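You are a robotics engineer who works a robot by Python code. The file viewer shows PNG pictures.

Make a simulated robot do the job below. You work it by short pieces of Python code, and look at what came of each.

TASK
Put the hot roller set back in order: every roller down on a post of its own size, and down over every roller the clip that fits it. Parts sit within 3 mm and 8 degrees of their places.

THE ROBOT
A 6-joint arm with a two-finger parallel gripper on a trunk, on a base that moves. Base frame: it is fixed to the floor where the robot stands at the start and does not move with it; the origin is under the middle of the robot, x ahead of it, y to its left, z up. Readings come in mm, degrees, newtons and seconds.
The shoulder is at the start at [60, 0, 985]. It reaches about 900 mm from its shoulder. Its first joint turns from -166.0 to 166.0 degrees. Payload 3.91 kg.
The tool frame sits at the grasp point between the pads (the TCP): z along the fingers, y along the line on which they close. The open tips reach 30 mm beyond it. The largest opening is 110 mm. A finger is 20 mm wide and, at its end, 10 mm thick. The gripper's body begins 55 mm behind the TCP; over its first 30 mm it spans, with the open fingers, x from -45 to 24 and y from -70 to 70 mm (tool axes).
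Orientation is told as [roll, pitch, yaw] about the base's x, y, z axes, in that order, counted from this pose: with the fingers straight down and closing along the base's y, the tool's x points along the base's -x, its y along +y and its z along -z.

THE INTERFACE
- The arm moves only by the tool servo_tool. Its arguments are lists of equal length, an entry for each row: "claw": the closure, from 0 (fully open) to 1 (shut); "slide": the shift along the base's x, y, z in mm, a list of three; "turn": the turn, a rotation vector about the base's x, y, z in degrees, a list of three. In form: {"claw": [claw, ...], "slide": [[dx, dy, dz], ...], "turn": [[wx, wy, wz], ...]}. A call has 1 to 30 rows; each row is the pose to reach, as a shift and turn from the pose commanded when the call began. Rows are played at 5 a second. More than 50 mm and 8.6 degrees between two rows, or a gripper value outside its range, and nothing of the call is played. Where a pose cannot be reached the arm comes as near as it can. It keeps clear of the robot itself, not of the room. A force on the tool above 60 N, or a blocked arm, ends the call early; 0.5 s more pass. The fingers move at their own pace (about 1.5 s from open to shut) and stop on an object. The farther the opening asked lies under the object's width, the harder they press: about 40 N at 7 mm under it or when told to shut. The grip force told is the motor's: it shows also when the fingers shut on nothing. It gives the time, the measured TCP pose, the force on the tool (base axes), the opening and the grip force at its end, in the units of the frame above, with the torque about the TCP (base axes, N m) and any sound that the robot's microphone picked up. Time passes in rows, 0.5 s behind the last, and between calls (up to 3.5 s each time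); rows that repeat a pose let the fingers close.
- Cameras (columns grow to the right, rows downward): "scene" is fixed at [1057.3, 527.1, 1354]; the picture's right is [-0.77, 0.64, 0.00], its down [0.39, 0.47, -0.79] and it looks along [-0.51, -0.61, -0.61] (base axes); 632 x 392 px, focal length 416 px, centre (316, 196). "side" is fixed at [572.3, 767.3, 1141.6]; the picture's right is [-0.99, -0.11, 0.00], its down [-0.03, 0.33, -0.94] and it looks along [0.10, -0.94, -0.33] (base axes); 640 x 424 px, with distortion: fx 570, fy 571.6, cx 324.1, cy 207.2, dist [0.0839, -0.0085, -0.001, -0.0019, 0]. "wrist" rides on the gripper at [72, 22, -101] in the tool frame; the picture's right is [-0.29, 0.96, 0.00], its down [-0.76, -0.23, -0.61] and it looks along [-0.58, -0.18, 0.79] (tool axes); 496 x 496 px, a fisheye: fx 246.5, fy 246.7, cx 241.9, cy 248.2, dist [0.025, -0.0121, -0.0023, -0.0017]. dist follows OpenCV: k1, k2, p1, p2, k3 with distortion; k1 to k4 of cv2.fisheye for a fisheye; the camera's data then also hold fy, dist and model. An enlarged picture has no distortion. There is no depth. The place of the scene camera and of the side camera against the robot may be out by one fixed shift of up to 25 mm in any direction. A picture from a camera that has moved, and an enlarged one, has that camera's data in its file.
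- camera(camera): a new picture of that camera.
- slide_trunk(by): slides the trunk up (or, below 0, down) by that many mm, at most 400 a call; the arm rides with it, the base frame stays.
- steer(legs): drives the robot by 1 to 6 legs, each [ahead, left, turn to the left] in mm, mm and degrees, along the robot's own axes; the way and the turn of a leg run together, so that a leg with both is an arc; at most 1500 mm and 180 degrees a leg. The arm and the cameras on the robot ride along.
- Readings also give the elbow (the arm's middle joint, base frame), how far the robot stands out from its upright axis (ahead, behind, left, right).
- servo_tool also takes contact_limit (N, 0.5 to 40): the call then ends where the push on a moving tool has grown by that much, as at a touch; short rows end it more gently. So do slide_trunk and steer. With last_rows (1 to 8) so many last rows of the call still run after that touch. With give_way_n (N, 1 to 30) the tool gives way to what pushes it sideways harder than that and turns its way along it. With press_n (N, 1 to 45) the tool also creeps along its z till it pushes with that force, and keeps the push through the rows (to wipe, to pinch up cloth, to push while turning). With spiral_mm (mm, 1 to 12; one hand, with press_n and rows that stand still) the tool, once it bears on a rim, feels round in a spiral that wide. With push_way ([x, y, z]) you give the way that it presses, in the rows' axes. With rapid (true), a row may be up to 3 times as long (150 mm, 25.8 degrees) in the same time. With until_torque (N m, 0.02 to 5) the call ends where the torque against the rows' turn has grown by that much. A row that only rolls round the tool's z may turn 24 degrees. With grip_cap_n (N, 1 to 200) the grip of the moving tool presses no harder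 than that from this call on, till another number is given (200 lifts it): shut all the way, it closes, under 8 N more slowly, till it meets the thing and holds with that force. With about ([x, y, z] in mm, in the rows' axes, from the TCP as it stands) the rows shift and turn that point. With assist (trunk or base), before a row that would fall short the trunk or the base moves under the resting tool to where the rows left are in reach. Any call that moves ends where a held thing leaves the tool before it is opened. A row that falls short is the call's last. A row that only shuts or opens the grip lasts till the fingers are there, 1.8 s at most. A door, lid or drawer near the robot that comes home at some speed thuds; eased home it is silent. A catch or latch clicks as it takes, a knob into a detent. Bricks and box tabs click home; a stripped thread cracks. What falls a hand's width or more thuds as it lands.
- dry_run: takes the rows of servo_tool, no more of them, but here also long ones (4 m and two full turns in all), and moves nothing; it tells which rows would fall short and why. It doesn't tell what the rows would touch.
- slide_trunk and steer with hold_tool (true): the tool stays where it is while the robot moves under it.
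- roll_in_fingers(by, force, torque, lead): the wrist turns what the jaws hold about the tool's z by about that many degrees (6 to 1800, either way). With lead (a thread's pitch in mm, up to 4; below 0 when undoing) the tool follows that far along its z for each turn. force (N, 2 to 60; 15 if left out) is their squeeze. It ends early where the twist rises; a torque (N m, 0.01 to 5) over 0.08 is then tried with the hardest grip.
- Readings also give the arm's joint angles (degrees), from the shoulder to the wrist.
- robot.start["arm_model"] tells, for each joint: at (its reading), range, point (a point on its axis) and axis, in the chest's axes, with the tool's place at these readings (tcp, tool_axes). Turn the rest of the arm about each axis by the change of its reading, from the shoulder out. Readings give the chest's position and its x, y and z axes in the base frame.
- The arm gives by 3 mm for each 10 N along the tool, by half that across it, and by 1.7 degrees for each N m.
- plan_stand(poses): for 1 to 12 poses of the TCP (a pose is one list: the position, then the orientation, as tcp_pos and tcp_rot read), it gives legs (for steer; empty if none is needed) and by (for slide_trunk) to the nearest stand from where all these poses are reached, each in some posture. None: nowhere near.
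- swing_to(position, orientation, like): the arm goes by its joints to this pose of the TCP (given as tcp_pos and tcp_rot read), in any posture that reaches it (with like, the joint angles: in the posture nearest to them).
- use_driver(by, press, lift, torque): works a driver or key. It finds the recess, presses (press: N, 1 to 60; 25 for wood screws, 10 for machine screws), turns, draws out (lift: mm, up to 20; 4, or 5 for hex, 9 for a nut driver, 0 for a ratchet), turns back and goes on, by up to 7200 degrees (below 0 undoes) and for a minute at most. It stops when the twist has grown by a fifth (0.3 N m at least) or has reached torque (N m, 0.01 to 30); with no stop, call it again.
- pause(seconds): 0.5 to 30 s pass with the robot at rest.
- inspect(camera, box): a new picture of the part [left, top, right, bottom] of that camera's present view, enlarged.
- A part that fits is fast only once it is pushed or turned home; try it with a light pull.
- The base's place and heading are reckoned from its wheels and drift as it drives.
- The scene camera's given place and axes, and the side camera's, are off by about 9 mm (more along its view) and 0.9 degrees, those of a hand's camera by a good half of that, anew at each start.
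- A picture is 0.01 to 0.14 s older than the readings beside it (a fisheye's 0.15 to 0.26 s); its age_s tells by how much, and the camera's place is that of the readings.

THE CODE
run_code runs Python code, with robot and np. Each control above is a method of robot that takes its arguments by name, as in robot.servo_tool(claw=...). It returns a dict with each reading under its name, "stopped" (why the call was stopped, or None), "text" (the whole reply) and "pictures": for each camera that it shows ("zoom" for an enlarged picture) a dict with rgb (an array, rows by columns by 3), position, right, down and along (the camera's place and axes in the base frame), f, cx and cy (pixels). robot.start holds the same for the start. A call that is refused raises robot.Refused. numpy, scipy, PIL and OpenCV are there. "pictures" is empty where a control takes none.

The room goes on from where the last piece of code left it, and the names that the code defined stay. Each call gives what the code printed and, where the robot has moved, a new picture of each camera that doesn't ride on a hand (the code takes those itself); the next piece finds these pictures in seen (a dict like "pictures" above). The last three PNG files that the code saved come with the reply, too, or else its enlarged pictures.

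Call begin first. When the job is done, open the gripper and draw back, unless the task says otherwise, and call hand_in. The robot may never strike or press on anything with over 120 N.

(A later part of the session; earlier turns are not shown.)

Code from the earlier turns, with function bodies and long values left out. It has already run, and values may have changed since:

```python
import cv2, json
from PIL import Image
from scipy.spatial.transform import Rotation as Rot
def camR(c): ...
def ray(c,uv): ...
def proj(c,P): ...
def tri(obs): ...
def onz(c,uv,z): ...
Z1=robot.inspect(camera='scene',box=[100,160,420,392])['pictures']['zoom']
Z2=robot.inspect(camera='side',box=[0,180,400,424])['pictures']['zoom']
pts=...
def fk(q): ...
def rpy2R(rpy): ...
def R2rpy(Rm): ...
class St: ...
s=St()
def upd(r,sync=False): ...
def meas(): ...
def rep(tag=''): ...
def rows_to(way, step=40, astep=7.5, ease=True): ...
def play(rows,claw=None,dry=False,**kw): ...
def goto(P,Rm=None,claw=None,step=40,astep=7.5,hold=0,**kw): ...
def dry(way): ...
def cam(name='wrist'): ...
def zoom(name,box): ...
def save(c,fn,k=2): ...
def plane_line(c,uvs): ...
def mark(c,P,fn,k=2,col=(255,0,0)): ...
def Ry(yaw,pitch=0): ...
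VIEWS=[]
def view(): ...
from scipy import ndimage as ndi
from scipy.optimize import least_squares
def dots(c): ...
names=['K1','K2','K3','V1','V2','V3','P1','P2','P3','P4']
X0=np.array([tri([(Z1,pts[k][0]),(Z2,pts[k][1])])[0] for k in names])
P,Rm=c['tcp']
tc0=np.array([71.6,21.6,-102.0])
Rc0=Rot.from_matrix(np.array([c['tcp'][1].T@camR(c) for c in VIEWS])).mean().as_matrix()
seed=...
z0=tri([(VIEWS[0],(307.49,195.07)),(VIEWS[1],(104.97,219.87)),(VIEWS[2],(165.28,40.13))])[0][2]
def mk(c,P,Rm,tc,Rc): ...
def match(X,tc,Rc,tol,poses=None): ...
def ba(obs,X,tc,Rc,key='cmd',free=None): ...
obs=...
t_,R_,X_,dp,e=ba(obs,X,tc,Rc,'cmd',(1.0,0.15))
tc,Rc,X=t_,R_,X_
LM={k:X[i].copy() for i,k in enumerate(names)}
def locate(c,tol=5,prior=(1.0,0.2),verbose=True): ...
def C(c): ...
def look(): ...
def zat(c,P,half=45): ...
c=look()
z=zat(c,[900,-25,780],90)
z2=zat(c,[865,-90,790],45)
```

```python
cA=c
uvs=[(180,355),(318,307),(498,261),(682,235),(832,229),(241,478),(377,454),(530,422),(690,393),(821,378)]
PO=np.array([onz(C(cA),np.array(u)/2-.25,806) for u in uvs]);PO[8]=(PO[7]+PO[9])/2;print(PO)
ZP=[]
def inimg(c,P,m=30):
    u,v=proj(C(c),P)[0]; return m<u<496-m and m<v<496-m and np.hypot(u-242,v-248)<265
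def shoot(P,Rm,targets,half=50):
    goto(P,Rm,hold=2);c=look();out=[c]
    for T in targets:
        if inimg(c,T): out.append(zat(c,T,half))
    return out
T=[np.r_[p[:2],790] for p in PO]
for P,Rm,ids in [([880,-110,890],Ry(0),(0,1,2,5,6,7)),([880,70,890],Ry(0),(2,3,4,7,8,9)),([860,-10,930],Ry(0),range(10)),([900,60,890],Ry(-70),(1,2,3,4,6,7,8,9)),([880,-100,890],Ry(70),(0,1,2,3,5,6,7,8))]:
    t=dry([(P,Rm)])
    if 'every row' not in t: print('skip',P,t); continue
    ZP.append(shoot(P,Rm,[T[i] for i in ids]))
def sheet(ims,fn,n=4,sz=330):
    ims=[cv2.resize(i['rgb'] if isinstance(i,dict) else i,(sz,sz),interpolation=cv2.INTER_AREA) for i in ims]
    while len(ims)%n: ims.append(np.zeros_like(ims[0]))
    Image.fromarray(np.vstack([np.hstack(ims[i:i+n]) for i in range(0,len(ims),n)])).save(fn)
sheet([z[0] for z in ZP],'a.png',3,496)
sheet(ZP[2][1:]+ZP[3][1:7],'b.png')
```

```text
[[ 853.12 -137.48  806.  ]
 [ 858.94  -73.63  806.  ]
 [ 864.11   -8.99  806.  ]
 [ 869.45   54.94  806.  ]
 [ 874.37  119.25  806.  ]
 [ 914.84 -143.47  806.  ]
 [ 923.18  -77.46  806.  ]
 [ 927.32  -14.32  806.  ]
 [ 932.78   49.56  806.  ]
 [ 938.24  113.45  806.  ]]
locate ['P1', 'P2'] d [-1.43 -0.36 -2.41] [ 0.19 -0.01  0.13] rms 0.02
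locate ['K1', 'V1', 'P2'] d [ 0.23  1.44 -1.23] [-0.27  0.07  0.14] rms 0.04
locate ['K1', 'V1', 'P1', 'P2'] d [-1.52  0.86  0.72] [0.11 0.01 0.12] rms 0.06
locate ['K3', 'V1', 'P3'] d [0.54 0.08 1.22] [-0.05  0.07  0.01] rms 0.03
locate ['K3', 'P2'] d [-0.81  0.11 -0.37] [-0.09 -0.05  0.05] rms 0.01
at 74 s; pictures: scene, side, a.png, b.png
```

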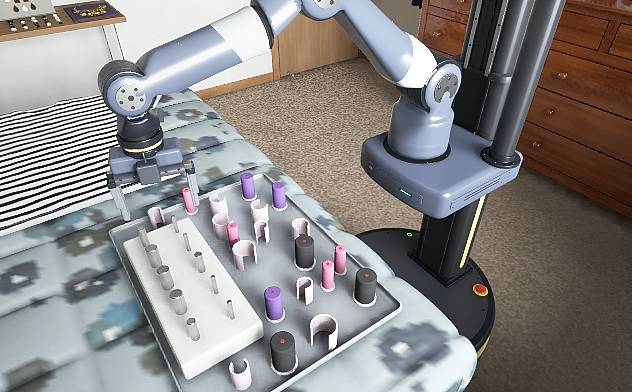

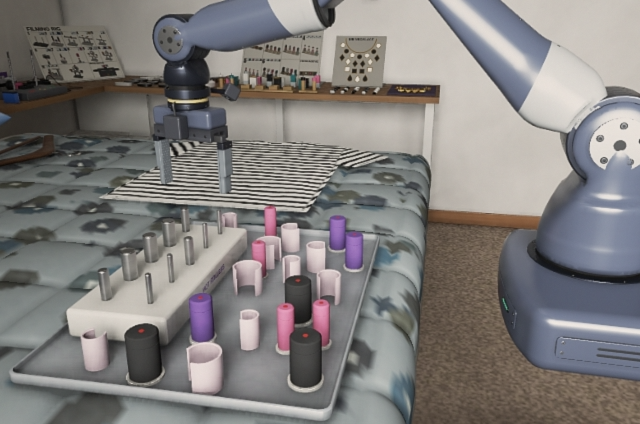

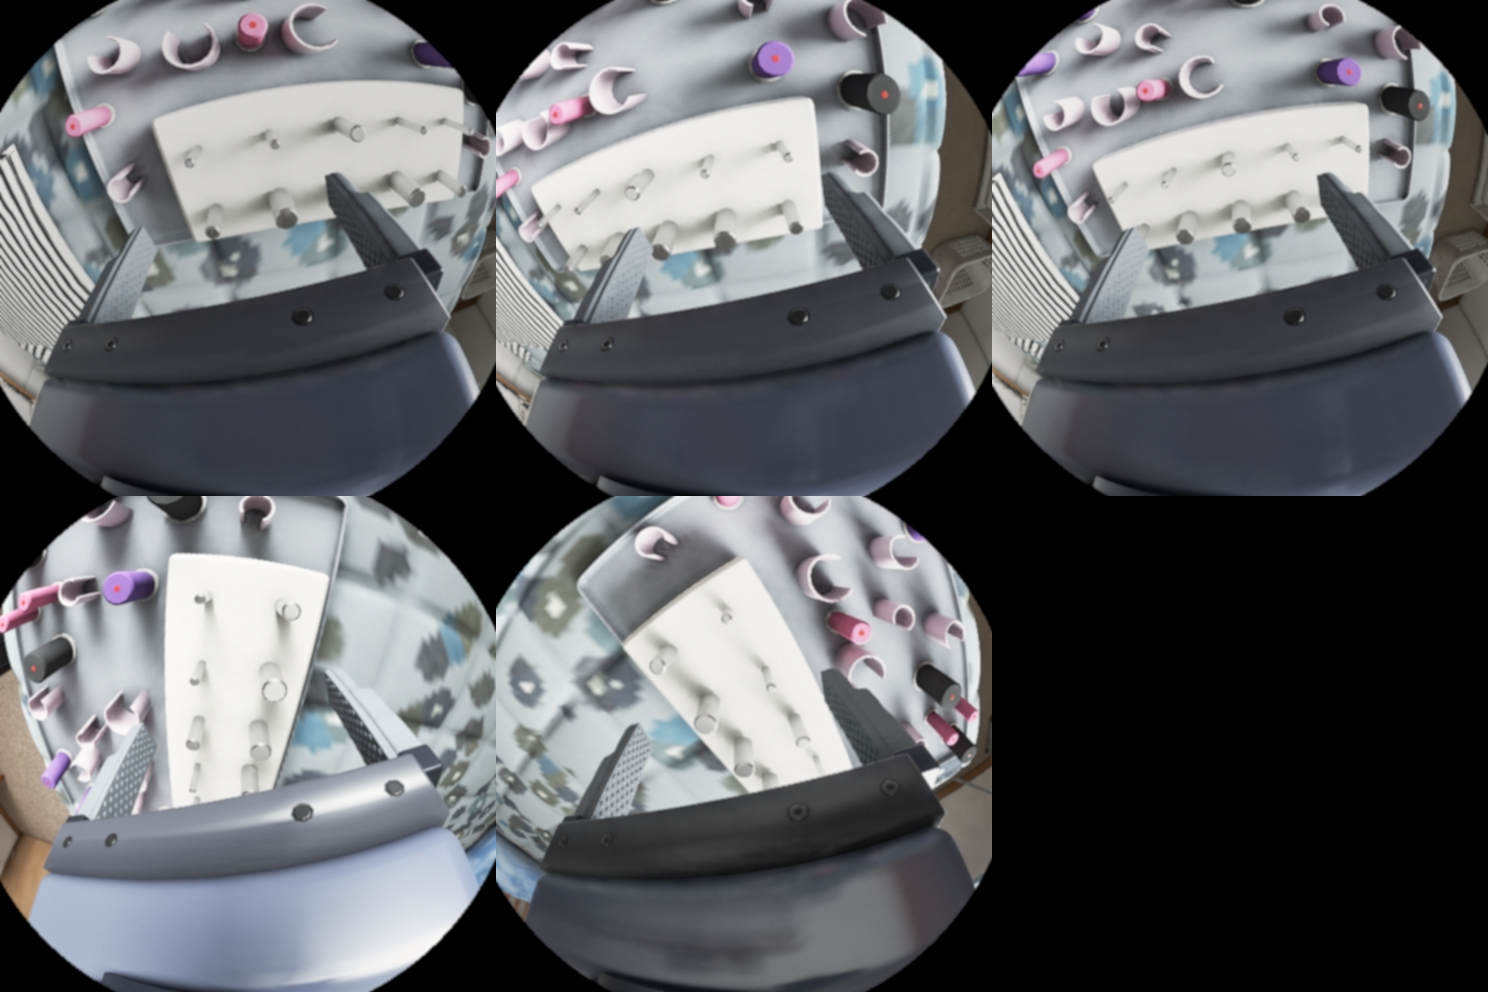

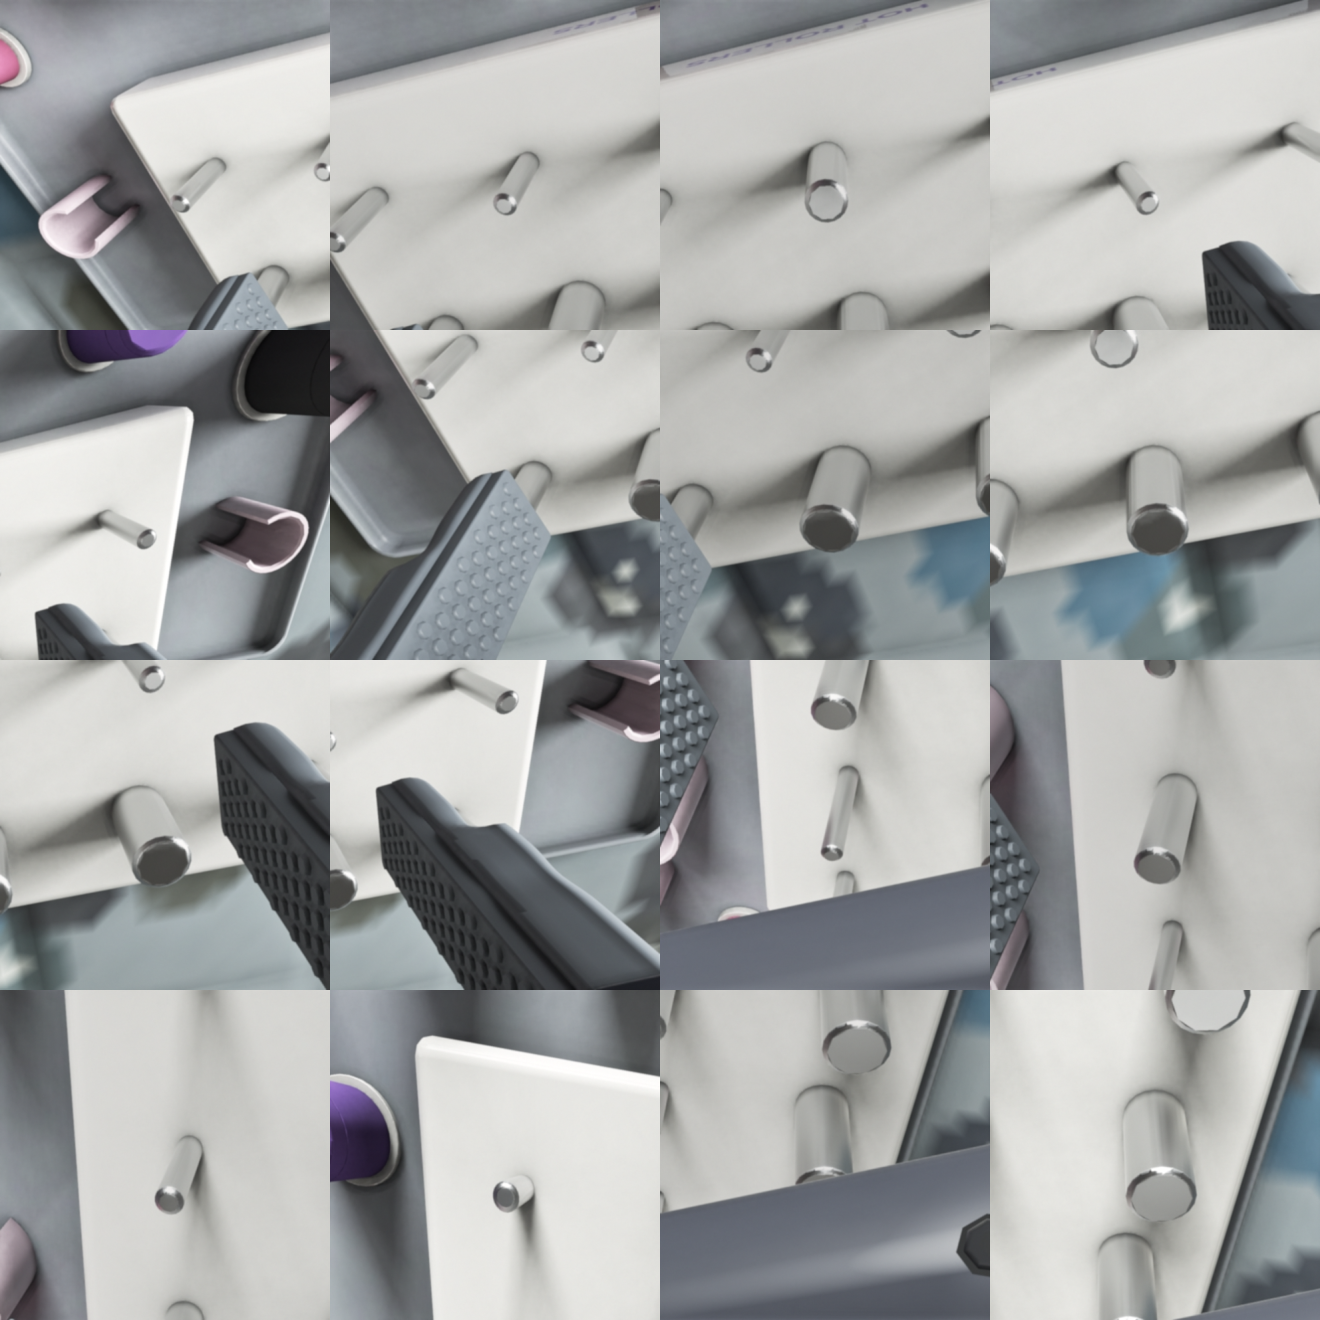

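```python
def grads(c,sig=1.2):
    if ('g',sig) not in c:
        im=np.log(c['rgb'].astype(np.float32)+25)*100
        c[('g',sig)]=(np.stack([ndi.gaussian_filter(im[...,k],sig,order=(0,1)) for k in range(3)],-1),np.stack([ndi.gaussian_filter(im[...,k],sig,order=(1,0)) for k in range(3)],-1))
    return c[('g',sig)]
def samp(A,uv):
    sh=uv.shape[:-1];u=uv.reshape(-1,2).astype(np.float32)
    out=np.stack([ndi.map_coordinates(A[...,k],[u[:,1],u[:,0]],order=1,mode='constant') for k in range(A.shape[2])],-1)
    return out.reshape(sh+(A.shape[2],))
def ngrad(c,uv,n,sig=1.2):
    gx,gy=grads(c,sig); return np.linalg.norm(samp(gx,uv)*n[...,0:1]+samp(gy,uv)*n[...,1:2],axis=-1)
def occl(c,P,gap):
    Pt,Rm=c['pose'];q=(np.array(P).reshape(-1,3)-Pt)@Rm; d=q-tc; hit=np.zeros(len(q),bool)
    h=gap/2
    for lo,hi in [((-12,h-1.5,-60),(12,h+12,32)),((-12,-h-12,-60),(12,-h+1.5,32)),((-12,h,-60),(12,h+18,10)),((-12,-h-18,-60),(12,-h,10)),((-45,-72,-200),(26,72,-53))]:
        with np.errstate(divide='ignore',invalid='ignore'):
            t1=(np.array(lo)-tc)/d;t2=(np.array(hi)-tc)/d
        a=np.minimum(t1,t2).max(1);b=np.maximum(t1,t2).min(1);hit|=(a<b)&(a<1)&(b>0)
    return hit
def circ(cx,cy,z,r,a): return np.c_[cx+r*np.cos(a),cy+r*np.sin(a),np.full(len(a),z)],np.c_[-np.sin(a),np.cos(a),0*a]
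def pn(cc,P,Tn):
    uv=proj(cc,P);t=proj(cc,P+0.05*Tn)-uv;t/=np.linalg.norm(t,axis=1)[:,None]+1e-12
    return uv,np.c_[t[:,1],-t[:,0]]
def shiftfit(c,P,Tn,rng,gap=110,cap=6,minfrac=0.6):
    uv,n=pn(C(c),P,Tn); H,Wd=c['rgb'].shape[:2]
    ok=(uv.min(1)>4)&(uv[:,0]<Wd-5)&(uv[:,1]<H-5)&~occl(c,P,gap)
    if ok.mean()<minfrac: return None
    uv,n=uv[ok],n[ok];d0=np.zeros(2)
    for rg,stp in ((rng,1.0),(1.0,0.2)):
        g=np.arange(-rg,rg+1e-6,stp);G=np.stack(np.meshgrid(g,g),-1).reshape(-1,2)+d0
        v=ngrad(c,uv[None]+G[:,None],n[None]);sc=(cap*np.tanh(v/cap)).mean(1);d0=G[sc.argmax()]
    return d0,sc.max()
A48=np.linspace(0,2*np.pi,48,endpoint=False)
psz='SSMSSMLLLM'
def rimc(p,r,ch=1.5):
    a=circ(p[0],p[1],p[2]-ch,r,A48);b=circ(p[0],p[1],p[2],r-ch,A48);return np.r_[a[0],b[0]],np.r_[a[1],b[1]]
for i in (1,2,7):
    z=ZP[2][1+i]
    print(i,[(r,)+tuple(np.round(np.r_[shiftfit(z,*rimc(PO[i],r),14)],1)) for r in {'S':(3.5,4,4.5,5),'M':(7,7.5,8,8.5,9),'L':(10.5,11,11.5,12,12.5,13)}[psz[i]]])
```

```text
1 [(3.5, np.float64(2.4), np.float64(7.2), np.float64(4.7)), (4, np.float64(3.2), np.float64(6.2), np.float64(5.5)), (4.5, np.float64(0.8), np.float64(3.0), np.float64(4.3)), (5, np.float64(3.0), np.float64(1.2), np.float64(4.1))]
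2 [(7, np.float64(1.6), np.float64(7.6), np.float64(5.4)), (7.5, np.float64(2.0), np.float64(2.8), np.float64(4.0)), (8, np.float64(-0.0), np.float64(1.4), np.float64(3.9)), (8.5, np.float64(1.4), np.float64(3.0), np.float64(3.1)), (9, np.float64(0.2), np.float64(-3.8), np.float64(2.6))]
7 [(10.5, np.float64(3.4), np.float64(10.2), np.float64(5.3)), (11, np.float64(0.2), np.float64(6.4), np.float64(4.3)), (11.5, np.float64(3.2), np.float64(5.2), np.float64(4.0)), (12, np.float64(4.0), np.float64(5.4), np.float64(3.5)), (12.5, np.float64(4.2), np.float64(0.2), np.float64(2.9)), (13, np.float64(6.8), np.float64(-1.2), np.float64(2.7))]
at 74 s; pictures: none, as the robot has not moved
```

```python
for i in (1,2,7):
    z=ZP[2][1+i]
    print(i,[[r]+np.round(np.r_[shiftfit(z,*rimc(PO[i],r),14)],2).tolist() for r in {'S':(3.6,3.8,4,4.2),'M':(6.5,6.75,7,7.25),'L':(9.5,9.75,10,10.25,10.5)}[psz[i]]])
PR={'S':4.0,'M':7.0,'L':10.25}
def post_obs(groups,PO,rng=14):
    O=[]
    for g,zs in enumerate(groups):
        for z in zs[1:]:
            for i in range(10):
                o=shiftfit(z,*rimc(PO[i],PR[psz[i]]),rng,minfrac=0.95)
                if o is not None and o[1]>4.0: O.append((g,z,i,proj(C(z),PO[i])[0]+o[0],o[1]))
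    return O
O=post_obs(ZP,PO,16)
for i in range(10):
    ob=[(C(z),uv) for g,z,j,uv,sc in O if j==i]
    p,e=tri(ob);print(i,p,np.round(e,2).tolist());PO[i]=p
```

```text
1 [[3.6, 2.4, 7.0, 5.13], [3.8, 2.8, 6.6, 5.48], [4, 3.2, 6.2, 5.51], [4.2, 3.8, 6.2, 5.39]]
2 [[6.5, 1.2, 7.6, 4.97], [6.75, 1.2, 6.8, 5.45], [7, 1.6, 7.6, 5.43], [7.25, 1.6, 6.8, 4.77]]
7 [[9.5, 2.2, 10.4, 4.62], [9.75, 1.4, 11.2, 4.86], [10, 3.2, 8.6, 5.17], [10.25, 3.0, 9.0, 5.27], [10.5, 3.4, 10.2, 5.25]]
0 [ 854.59 -136.5   808.65] [0.18, 0.36, 0.34, 0.5]
1 [859.42 -72.59 808.88] [0.39, 0.23, 0.18, 0.21, 0.27, 0.34]
2 [864.45  -8.97 809.72] [0.46, 0.7, 0.25, 0.76, 0.73, 0.63, 0.64]
3 [869.65  54.51 809.37] [0.53, 0.13, 0.66]
4 [874.69 118.21 808.99] [0.25, 0.12, 0.33, 0.47]
Traceback (most recent call last):
  File "code17", line 17, in <module>
    p,e=tri(ob);print(i,p,np.round(e,2).tolist());PO[i]=p
        ~~~^^^^
  File "code2", line 35, in tri
    p=np.linalg.solve(A,b)
numpy.linalg.LinAlgError: Singular matrix
at 74 s; pictures: none, as the robot has not moved
```

```python
PO=np.array([onz(C(cA),np.array(u)/2-.25,809) for u in uvs]);PO[8]=(PO[7]+PO[9])/2
PR={'S':3.9,'M':6.9,'L':10.2}
def post_ba(groups,PO,rng):
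    O=post_obs(groups,PO,rng)
    ks=list(LM);XX=np.array([LM[k] for k in ks]);DM=[]
    for zs in groups:
        c=zs[0];D=dots(c);D=D[D[:,2]>28];uv=proj(C(c),XX);m=[]
        for j in range(len(XX)):
            e=np.linalg.norm(D[:,:2]-uv[j],axis=1);k=e.argmin()
            if e[k]<2.5 and np.hypot(D[k,0]-242,D[k,1]-248)<272: m.append((XX[j],D[k,:2]))
        DM.append(m)
    def unp(x):
        d=x[30:].reshape(-1,6)
        return x[:30].reshape(10,3),[(0.5*(zs[0]['cmd'][0]+zs[0]['tcp'][0])+d[g,:3],Rot.from_rotvec(np.radians(d[g,3:])).as_matrix()@zs[0]['cmd'][1]) for g,zs in enumerate(groups)],d
    def f(x):
        Pp,ps,d=unp(x);o=[(proj(mk(z,*ps[g],tc,Rc),Pp[i])[0]-uv)/0.8 for g,z,i,uv,sc in O]
        o+=[(proj(mk(groups[g][0],*ps[g],tc,Rc),p)[0]-uv)/0.12 for g,m in enumerate(DM) for p,uv in m]
        o+=[(d/[1,1,1,.2,.2,.2]).ravel(),(Pp-PO).ravel()/20]
        return np.concatenate(o)
    r=least_squares(f,np.r_[PO.ravel(),np.zeros(6*len(groups))],loss='soft_l1',f_scale=1.5)
    Pp,ps,d=unp(r.x)
    for g,zs in enumerate(groups):
        for z in zs: z['pose']=ps[g]
    e=r.fun[:2*len(O)]*.8
    print('n',np.bincount([o[2] for o in O]),'med',np.median(abs(e)),'rms',np.sqrt((e**2).mean()))
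    return Pp
PO=post_ba(ZP,PO,14);PO=post_ba(ZP,PO,6);print(PO)
def gridfit(PO):
    def g(x):
        u=np.array([np.cos(x[2]),np.sin(x[2])]);v=np.array([-u[1],u[0]])
        return np.array([x[:2]+u*x[3]*(i//5-.5)+v*x[4]*(i%5-2) for i in range(10)])
    r=least_squares(lambda x:(g(x)-PO[:,:2]).ravel(),[896,-12,-.08,64,64]);print(r.x,np.degrees(r.x[2]),r.fun.reshape(-1,2).T);return g(r.x),r.x
G,gx=gridfit(PO)
```

```text
n [4 6 7 4 4 1 4 3 3 2] med 0.30477107952674487 rms 0.4664737650377398
n [4 6 7 4 4 2 4 3 3 2] med 0.2153124915769311 rms 0.38467122216488303
[[ 854.75 -136.72  808.17]
 [ 859.59  -72.7   808.77]
 [ 864.56   -8.78  809.15]
 [ 869.55   54.66  809.22]
 [ 874.33  118.2   809.67]
 [ 918.56 -141.74  808.99]
 [ 923.49  -77.79  808.89]
 [ 928.15  -13.98  808.85]
 [ 932.68   49.79  809.25]
 [ 937.46  113.22  810.49]]
[896.31 -11.58  -0.08  63.71  63.92] -4.335774346139339 [[ 0.14  0.12 -0.01 -0.17 -0.12 -0.15 -0.24 -0.08  0.23  0.28]
 [ 0.08 -0.21 -0.4  -0.1   0.09  0.28  0.07 -0.02 -0.05  0.26]]
at 74 s; pictures: none, as the robot has not moved
```

```python
PO=np.c_[G,np.full(10,809.1)]
V0,V1,V2_=C(VIEWS[0]),C(VIEWS[1]),C(VIEWS[2])
h=lambda u,v:(u/2-.25,v/2-.25)
print(tri([(V0,h(905,263)),(V1,h(547,245))]),tri([(V0,h(686,110)),(V1,h(230,172))]),tri([(V0,h(508,392)),(V2_,h(245,133))]))
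zc=775
CL=np.array([onz(V0,h(474,225),zc),onz(V0,h(620,257),zc),onz(V0,h(686,110),zc),onz(V0,h(360,387),zc),onz(V0,h(508,392),zc),onz(V0,h(383,565),zc),onz(V2_,h(452,65),zc),onz(V1,h(547,245),zc),onz(V1,h(735,272),zc),onz(V2_,h(866,252),zc)])
print(CL)
ZC=[]
T=[np.r_[p[:2],760] for p in CL]
for P,Rm,ids in [([760,-170,880],Ry(0),(0,1,3,4,5,6)),([720,-40,880],Ry(0),(0,1,2,4,6)),([780,120,880],Ry(0),(7,8,9,2,6)),([900,160,890],Ry(0),(8,9)),([850,-190,890],Ry(0),(3,4,5)),([740,-110,880],Ry(-80),(0,1,2,3,4,5,6)),([780,190,880],Ry(70),(7,8,9))]:
    t=dry([(P,Rm)])
    if 'every row' not in t: print('skip',P,t); continue
    ZC.append(shoot(P,Rm,[T[i] for i in ids]))
sheet(ZC[0][1:]+ZC[1][1:]+ZC[2][1:],'a.png')
sheet(ZC[3][1:]+ZC[4][1:]+ZC[5][1:]+ZC[6][1:],'b.png')
```

```text
(array([734.7 , 135.89, 763.33]), [0.36432549700650574, 0.3643254970065697]) (array([644.86,   6.19, 757.77]), [0.4390766140346676, 0.43907661403433235]) (array([ 764.98, -115.15,  760.49]), [1.5366892152822378, 1.5366892152821643])
[[ 675.61 -104.03  775.  ]
 [ 706.03  -45.93  775.  ]
 [ 645.12   -1.01  775.  ]
 [ 731.9  -181.26  775.  ]
 [ 757.4  -112.56  775.  ]
 [ 848.87 -221.07  775.  ]
 [ 778.36  -10.55  775.  ]
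 [ 732.29  135.03  775.  ]
 [ 763.13  221.2   775.  ]
 [ 906.8   191.06  775.  ]]
locate ['V2', 'P1', 'P2'] d [0.9  0.44 0.14] [-0.08  0.09  0.27] rms 0.06
locate ['K1', 'K3', 'V1', 'V2', 'V3', 'P1', 'P2', 'P3', 'P4'] d [ 0.51  2.94 -0.84] [-0.15 -0.17  0.11] rms 0.25
locate ['K3', 'V1', 'P1', 'P2', 'P3', 'P4'] d [0.9  0.3  0.51] [-0.26 -0.13  0.07] rms 0.09
locate ['K1', 'V1', 'P2'] d [-1.34 -0.98  1.13] [-0.18  0.14  0.1 ] rms 0.02
locate ['P1', 'P2'] d [ 0.13  0.9  -0.67] [ 0.03 -0.03  0.13] rms 0.01
locate ['V2', 'V3', 'P1', 'P2'] d [-0.15  0.08  0.05] [-0.4  -0.34  0.29] rms 0.09
locate ['K1', 'K2', 'V1', 'P3', 'P4'] d [-0.34  0.28 -0.42] [-0.03  0.07  0.14] rms 0.06
at 91 s; pictures: scene, side, a.png, b.png
```

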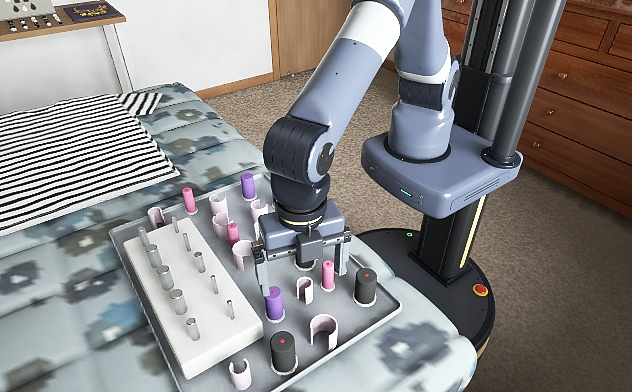

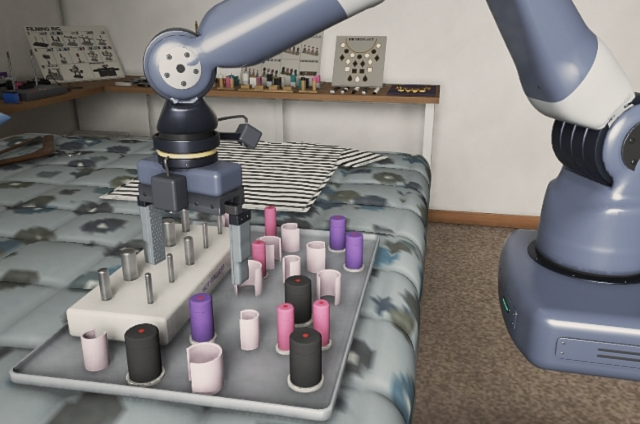

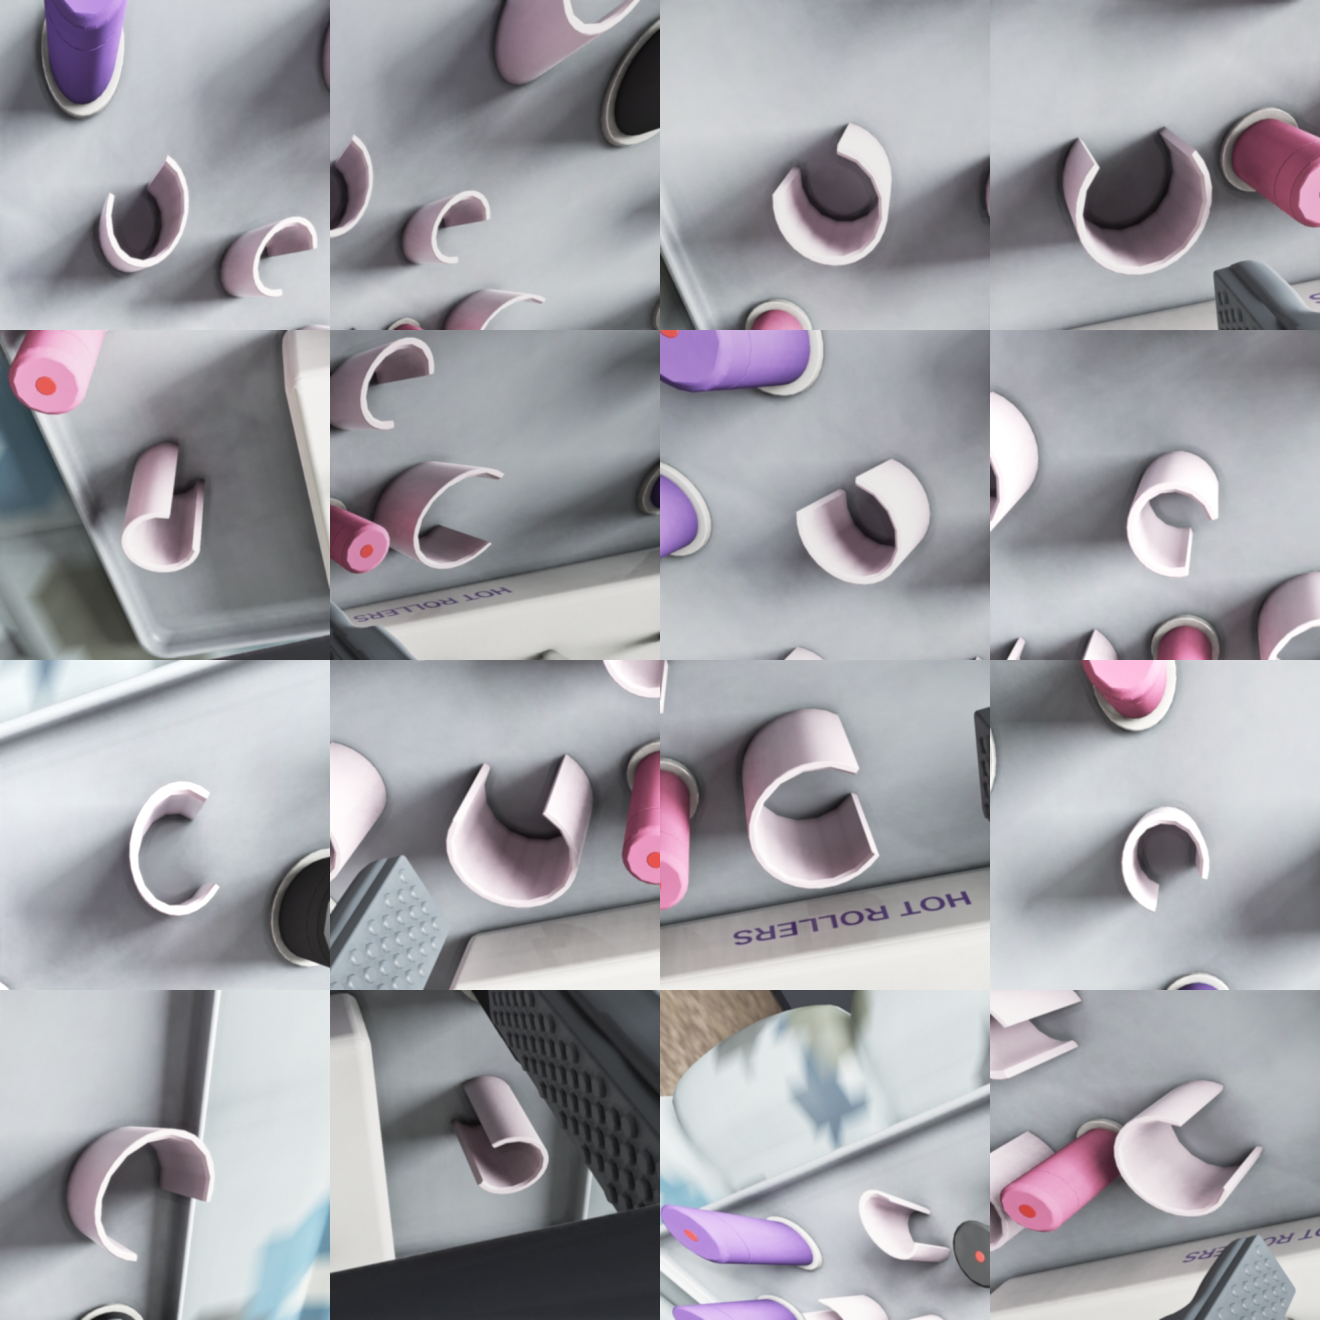

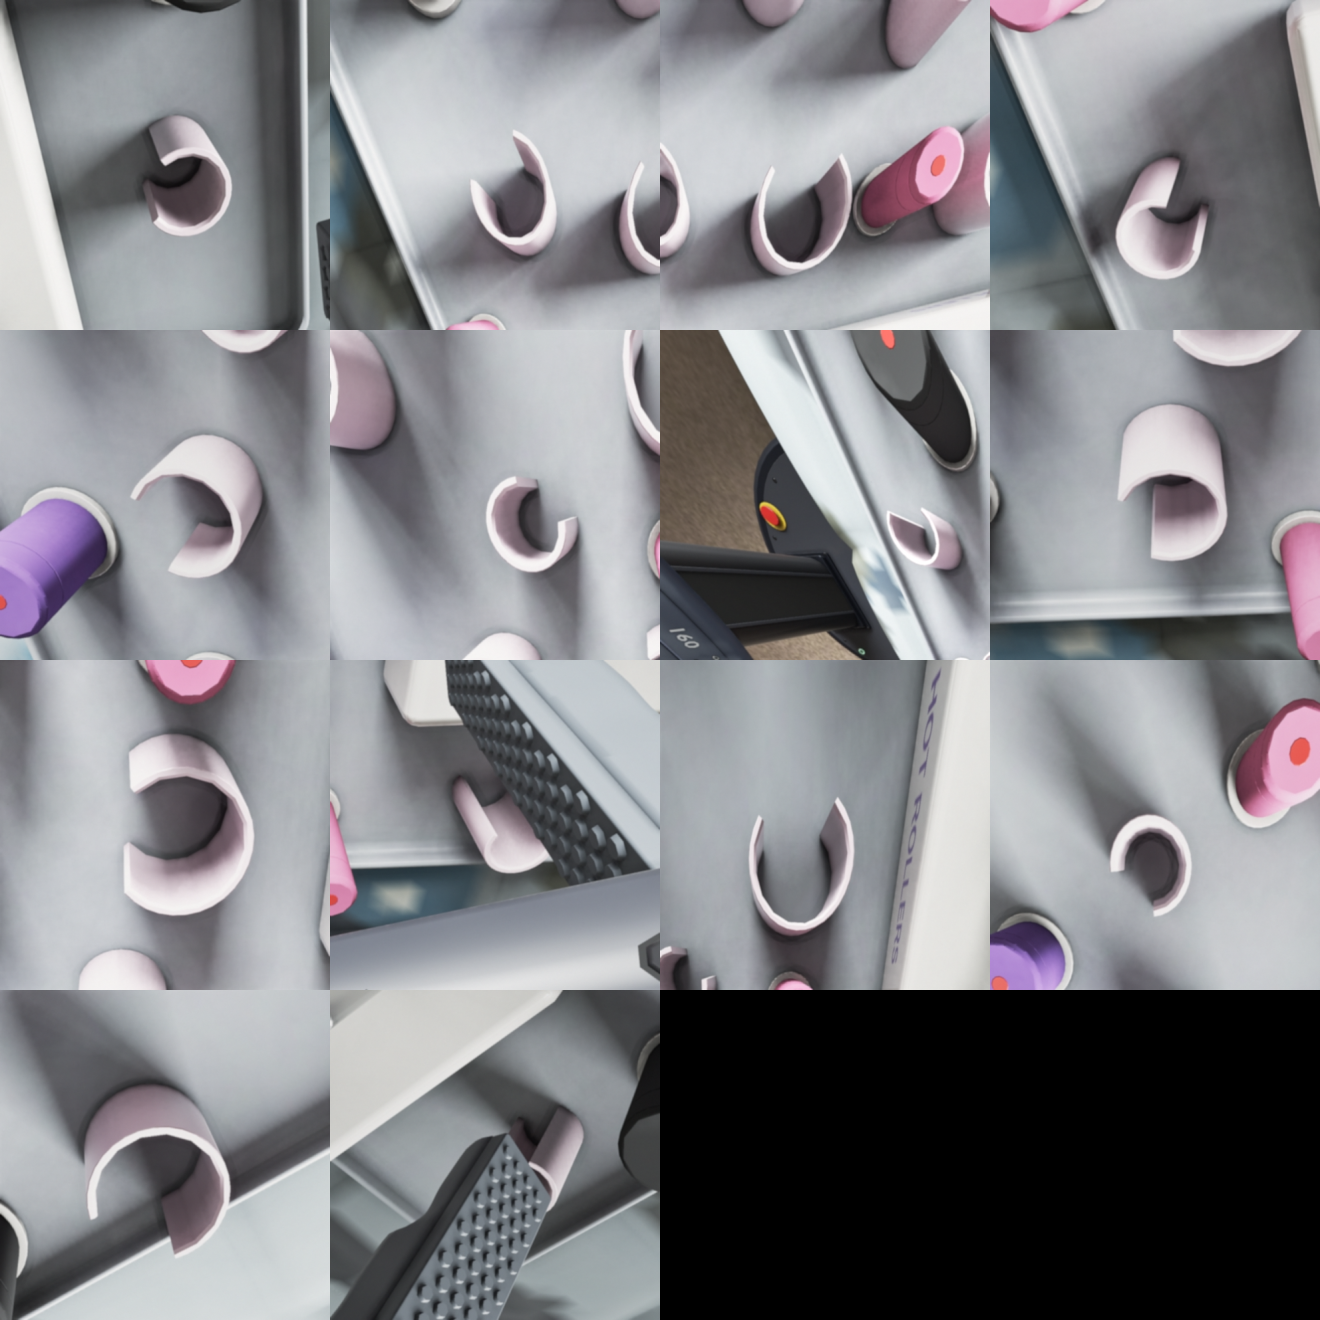

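```python
zc=762
CL=np.array([onz(V0,h(474,225),zc),onz(V0,h(620,257),zc),onz(V0,h(686,110),zc),onz(V0,h(360,387),zc),onz(V0,h(508,392),zc),onz(V0,h(383,565),zc),onz(V2_,h(452,65),zc),onz(V1,h(547,245),zc),onz(V1,h(735,272),zc),onz(V2_,h(866,252),zc)])
csz='MSMMLSLSLS'
def clipc(x,y,z,ro,phi,t=2.5,al=45,n=36):
    a=np.radians(phi+np.linspace(al,360-al,n));o=circ(x,y,z,ro,a);i=circ(x,y,z,ro-t,a)
    ends=[];et=[]
    for aa in (a[0],a[-1]):
        d=np.array([np.cos(aa),np.sin(aa),0])
        for k in (0.3,0.5,0.7): ends.append(np.array([x,y,z])+d*(ro-t*k));et.append(d)
    return np.r_[o[0],i[0],ends],np.r_[o[1],i[1],et]
def score(ims,P,Tn,sig=1.2,cap=5):
    tot=0
    for c,cc in ims:
        uv,n=pn(cc,P,Tn);tot+=(cap*np.tanh(ngrad(c,uv,n,sig)/cap)).mean()
    return tot/len(ims)
def seen_in(groups,P,R_=25,gap=110):
    out=[]
    for zs in groups:
        best=None
        for z in zs[1:]:
            cc=C(z);Q=circ(P[0],P[1],P[2],R_,A48)[0];uv=proj(cc,Q)
            if uv.min()>5 and uv.max()<490 and not occl(z,Q,gap).any():
                d=np.linalg.norm(uv.mean(0)-248)
                if best is None or d<best[0]: best=(d,z,cc)
        if best: out.append(best[1:])
    return out
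from scipy.optimize import minimize,differential_evolution
CF=[]
for i in range(10):
    ro={'S':14,'M':19,'L':24}[csz[i]];ims=seen_in(ZC,CL[i],ro+3)
    f=lambda x,sig=2.0:-score(ims,*clipc(*x),sig=sig,cap=3)
    r=differential_evolution(f,[(CL[i,0]-5,CL[i,0]+5),(CL[i,1]-5,CL[i,1]+5),(756,770),(ro-2.5,ro+2.5),(-200,200)],popsize=10,maxiter=40,seed=1,tol=1e-3,polish=False)
    r=minimize(lambda x:-score(ims,*clipc(*x)),np.r_[r.x,2.5,45],method='Nelder-Mead',options=dict(initial_simplex=np.r_[r.x,2.5,45]+np.r_[np.zeros((1,7)),np.diag([.4,.4,.8,.3,6,.3,4])],maxfev=600,xatol=.02,fatol=.001))
    CF.append(r.x);print(i,csz[i],len(ims),r.x,-r.fun)
```

```text
0 M 3 [ 676.76 -103.97  766.81   18.14 -171.91    2.29   45.66] 3.7034058509486214
1 S 3 [710.42 -44.2  765.8   14.18  44.44   2.8   45.26] 3.8078209472908644
2 M 3 [645.11   6.22 765.08  18.48  86.63   3.28  45.77] 3.91111798119231
3 M 3 [ 735.97 -185.04  767.72   17.08 -166.45    1.57   45.99] 3.335673231184757
4 L 3 [ 762.25 -114.09  764.1    22.2   169.65    1.44   45.78] 3.434586268937734
5 S 2 [ 862.79 -229.85  765.63   15.76  147.71    2.82   50.03] 3.2915118998964017
6 L 4 [773.78  -8.99 765.32  22.28  91.73   2.76  46.1 ] 4.124190954119241
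7 S 2 [733.34 138.42 766.17  12.05   1.15   2.96  44.03] 3.735579413817371
8 L 2 [766.02 225.06 770.35  21.59  26.37   2.21  45.5 ] 4.516068155208309
9 S 1 [ 909.71  200.    769.01   13.99 -108.54    2.66   43.99] 4.619955170875639
at 91 s; pictures: none, as the robot has not moved
```

```python
CF=np.array(CF)
def overlay(c,Ps,k=2,box=None,col=(255,0,0)):
    im=cv2.resize(c['rgb'],None,fx=k,fy=k,interpolation=cv2.INTER_CUBIC).copy()
    uv=proj(C(c),Ps)
    for u,v in uv:
        if abs(u)<5000 and abs(v)<5000: cv2.circle(im,(int(round(((u+.5)*k-.5)*16)),int(round(((v+.5)*k-.5)*16))),16,col,-1,cv2.LINE_AA,4)
    if box is not None:
        m=(uv.min(0)+uv.max(0))/2*k;hh=int((uv.max(0)-uv.min(0)).max()*k/2+box)
        im=np.pad(im,((600,600),(600,600),(0,0)));a,b=int(m[0])+600,int(m[1])+600;im=im[max(0,b-hh):b+hh,max(0,a-hh):a+hh]
    return im
ov=[]
for i in range(10):
    p=np.r_[CF[i,:2],766];ro0={'S':13.5,'M':18,'L':22.5}[csz[i]];ims=seen_in(ZC,p,ro0+1);ob=[];rs=[]
    for z,cc in ims:
        best=None
        for ro in ro0+np.arange(-1.5,1.6,.3):
            o=shiftfit(z,*clipc(*p,ro,CF[i,4],2.6),14,cap=4)
            if o and (best is None or o[1]>best[0]): best=(o[1],ro,o[0])
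        ob.append((cc,proj(cc,p)[0]+best[2]));rs.append((round(float(best[0]),2),round(float(best[1]),1)))
        q=onz(cc,ob[-1][1],766)
        if len(ob)<=2: ov.append(overlay(z,clipc(*q,best[1],CF[i,4],2.6)[0],box=25))
    print(i,csz[i],rs,tri(ob) if len(ob)>1 else onz(*ob[0],766))
sheet(ov,'a.png',5,300)
```

```text
0 M [(3.92, 18.3), (2.57, 18.0), (2.8, 18.3)] (array([ 676.78, -103.75,  766.39]), [0.18566395873603186, 0.15084978755070003, 0.31414274103057965])
1 S [(3.82, 14.4), (2.8, 14.4), (3.45, 14.1)] (array([710.39, -43.87, 765.38]), [0.2410703846441834, 0.31283324723447675, 0.4336627542173238])
2 M [(3.37, 18.0), (2.76, 18.6), (3.54, 18.0)] (array([645.52,   5.81, 765.88]), [0.6541830524622851, 0.42356680343992004, 0.263772434690206])
3 M [(2.76, 18.6), (3.17, 17.1), (2.65, 18.3)] (array([ 735.8 , -184.72,  766.15]), [0.7998117380623563, 0.7192107914924808, 0.6362742818901763])
4 L [(3.6, 22.5), (3.01, 21.9), (3.82, 22.2), (2.77, 22.2)] (array([ 761.98, -112.41,  766.26]), [0.46743370957420743, 0.146460742483985, 0.20868073085142536, 0.39019506008004373])
5 S [(2.78, 14.1), (2.78, 14.1)] (array([ 864.59, -229.35,  765.31]), [0.05871141367815046, 0.05871141367829668])
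6 L [(3.85, 22.2), (3.29, 22.2), (2.82, 22.2), (3.82, 22.2)] (array([773.86,  -8.89, 765.35]), [0.43768107748261037, 0.11086030254441778, 0.4244691772833238, 0.5942794123442164])
7 S [(3.15, 12.0), (3.42, 14.1)] (array([736.15, 137.43, 736.32]), [0.07882491647525683, 0.07882491647512219])
8 L [(3.62, 21.9), (3.71, 21.9)] (array([765.9 , 224.76, 770.41]), [0.0027287748678774273, 0.002728774867696702])
9 S [(3.76, 14.1)] [910.69 200.15 766.  ]
at 91 s; pictures: a.png
```

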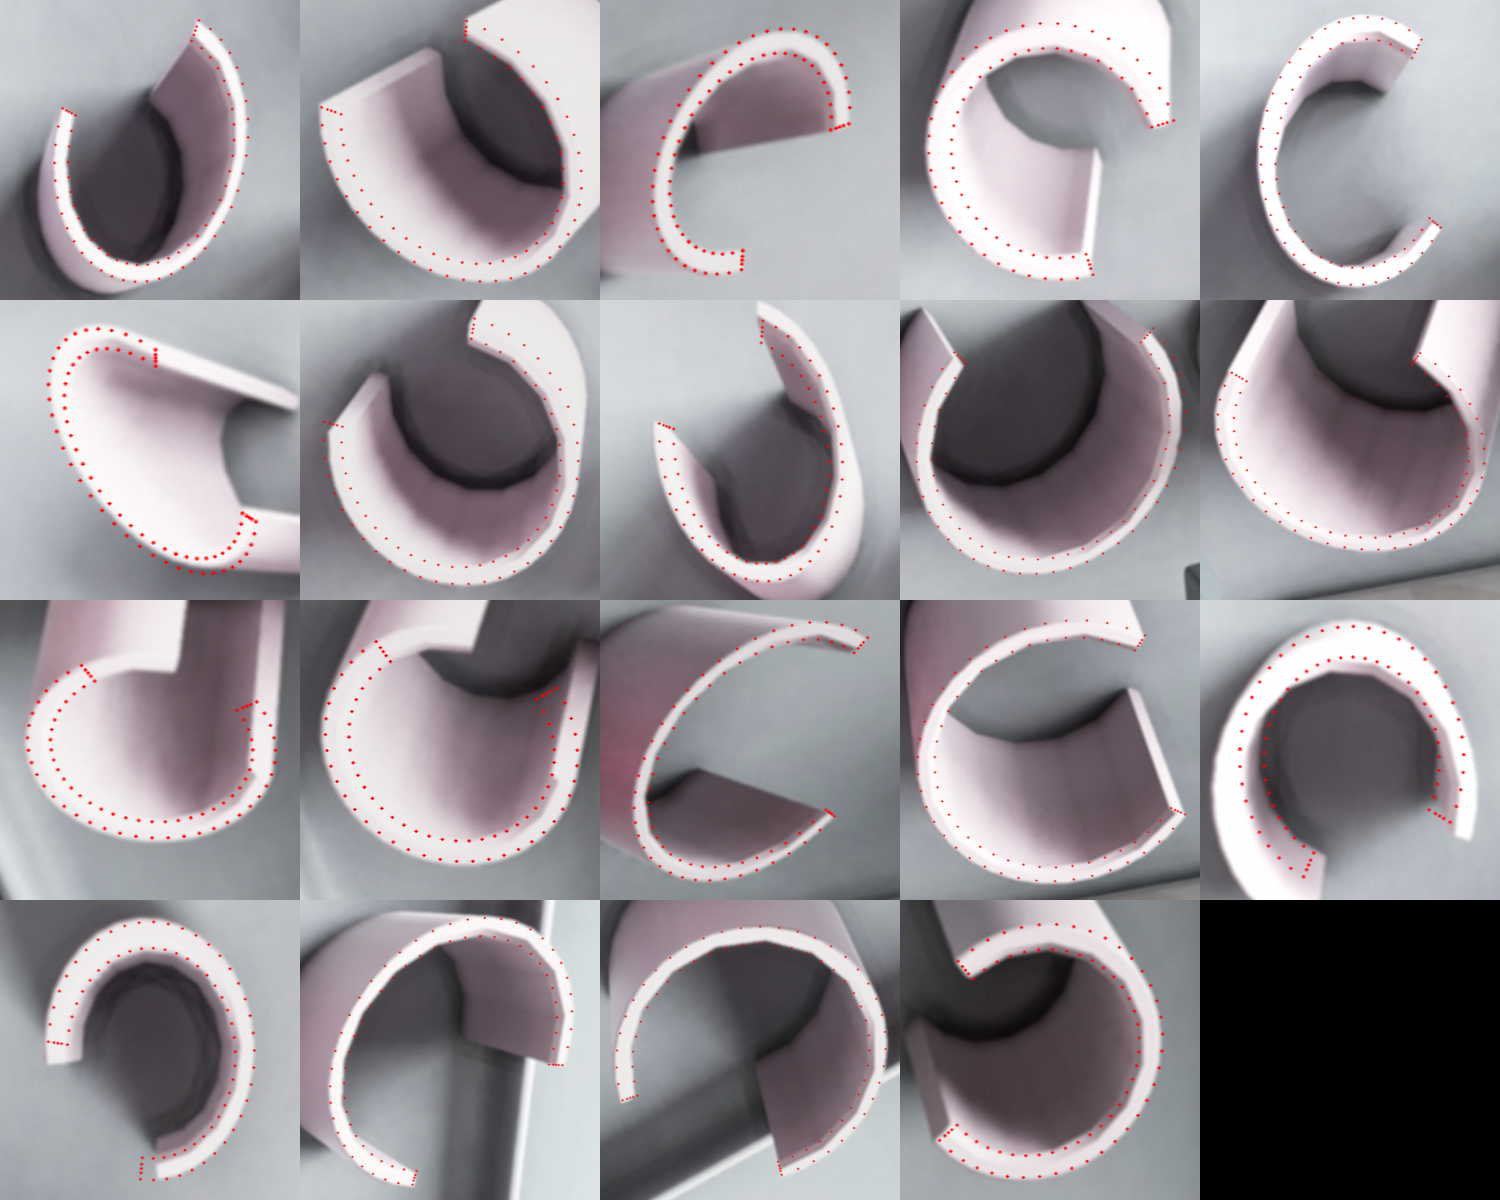

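```python
goto([760,60,950],Ry(0))
a=zoom('side',[160,320,260,410]);b=zoom('scene',[285,300,365,370]);d=zoom('side',[260,270,350,400])
Image.fromarray(np.vstack([a['rgb'][:,:632],b['rgb'],d['rgb'][:,:632]])).save('a.png')
def rollc(cc,x,y,zt,zb,r,rf,tf):
    cp=cc['position'];az=np.arctan2(cp[1]-y,cp[0]-x);D=np.hypot(cp[0]-x,cp[1]-y)
    Ps=[];Ts=[]
    if D>r+2:
        da=np.arccos(r/D);zz=np.linspace(zb+tf+8,zt-5,14)
        for sg in (-1,1):
            Ps.append(np.c_[np.full(14,x+r*np.cos(az+sg*da)),np.full(14,y+r*np.sin(az+sg*da)),zz]);Ts.append(np.tile([0,0,1.],(14,1)))
    aa=az+np.linspace(-1.2,1.2,16)
    for rr,zz in ((r,zb+tf),(rf,zb+tf),(rf,zb)):
        p,t=circ(x,y,zz,rr,aa);Ps.append(p);Ts.append(t)
    return np.vstack(Ps),np.vstack(Ts)
RZ=[]
for P,Rm,ks in [([600,-160,860],Ry(0),['V2','V3']),([620,100,860],Ry(0),['K3','P3','P4','K2']),([740,170,860],Ry(0),['V1','K1']),([720,-210,860],Ry(0),['P1','P2'])]:
    RZ.append(shoot(P,Rm,[LM[k]-[0,0,30] for k in ks],60))
sheet([z for zs in RZ for z in zs[1:]],'b.png',4,400)
```

```text
locate ['K3', 'V2', 'V3'] d [ 2.86 -0.69 -0.43] [-0.05 -0.03  0.18] rms 0.02
locate ['K2', 'K3', 'V3', 'P3', 'P4'] d [ 1.06  1.65 -0.62] [-0.1  -0.16  0.22] rms 0.10
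locate ['K1', 'K2', 'K3', 'V1', 'P2', 'P3', 'P4'] d [0.6  2.27 0.87] [-0.21 -0.05  0.16] rms 0.07
locate ['V2', 'V3', 'P1', 'P2'] d [ 1.76  0.65 -2.03] [-0.04 -0.17  0.26] rms 0.16
at 104 s; pictures: scene, side, a.png, b.png
```

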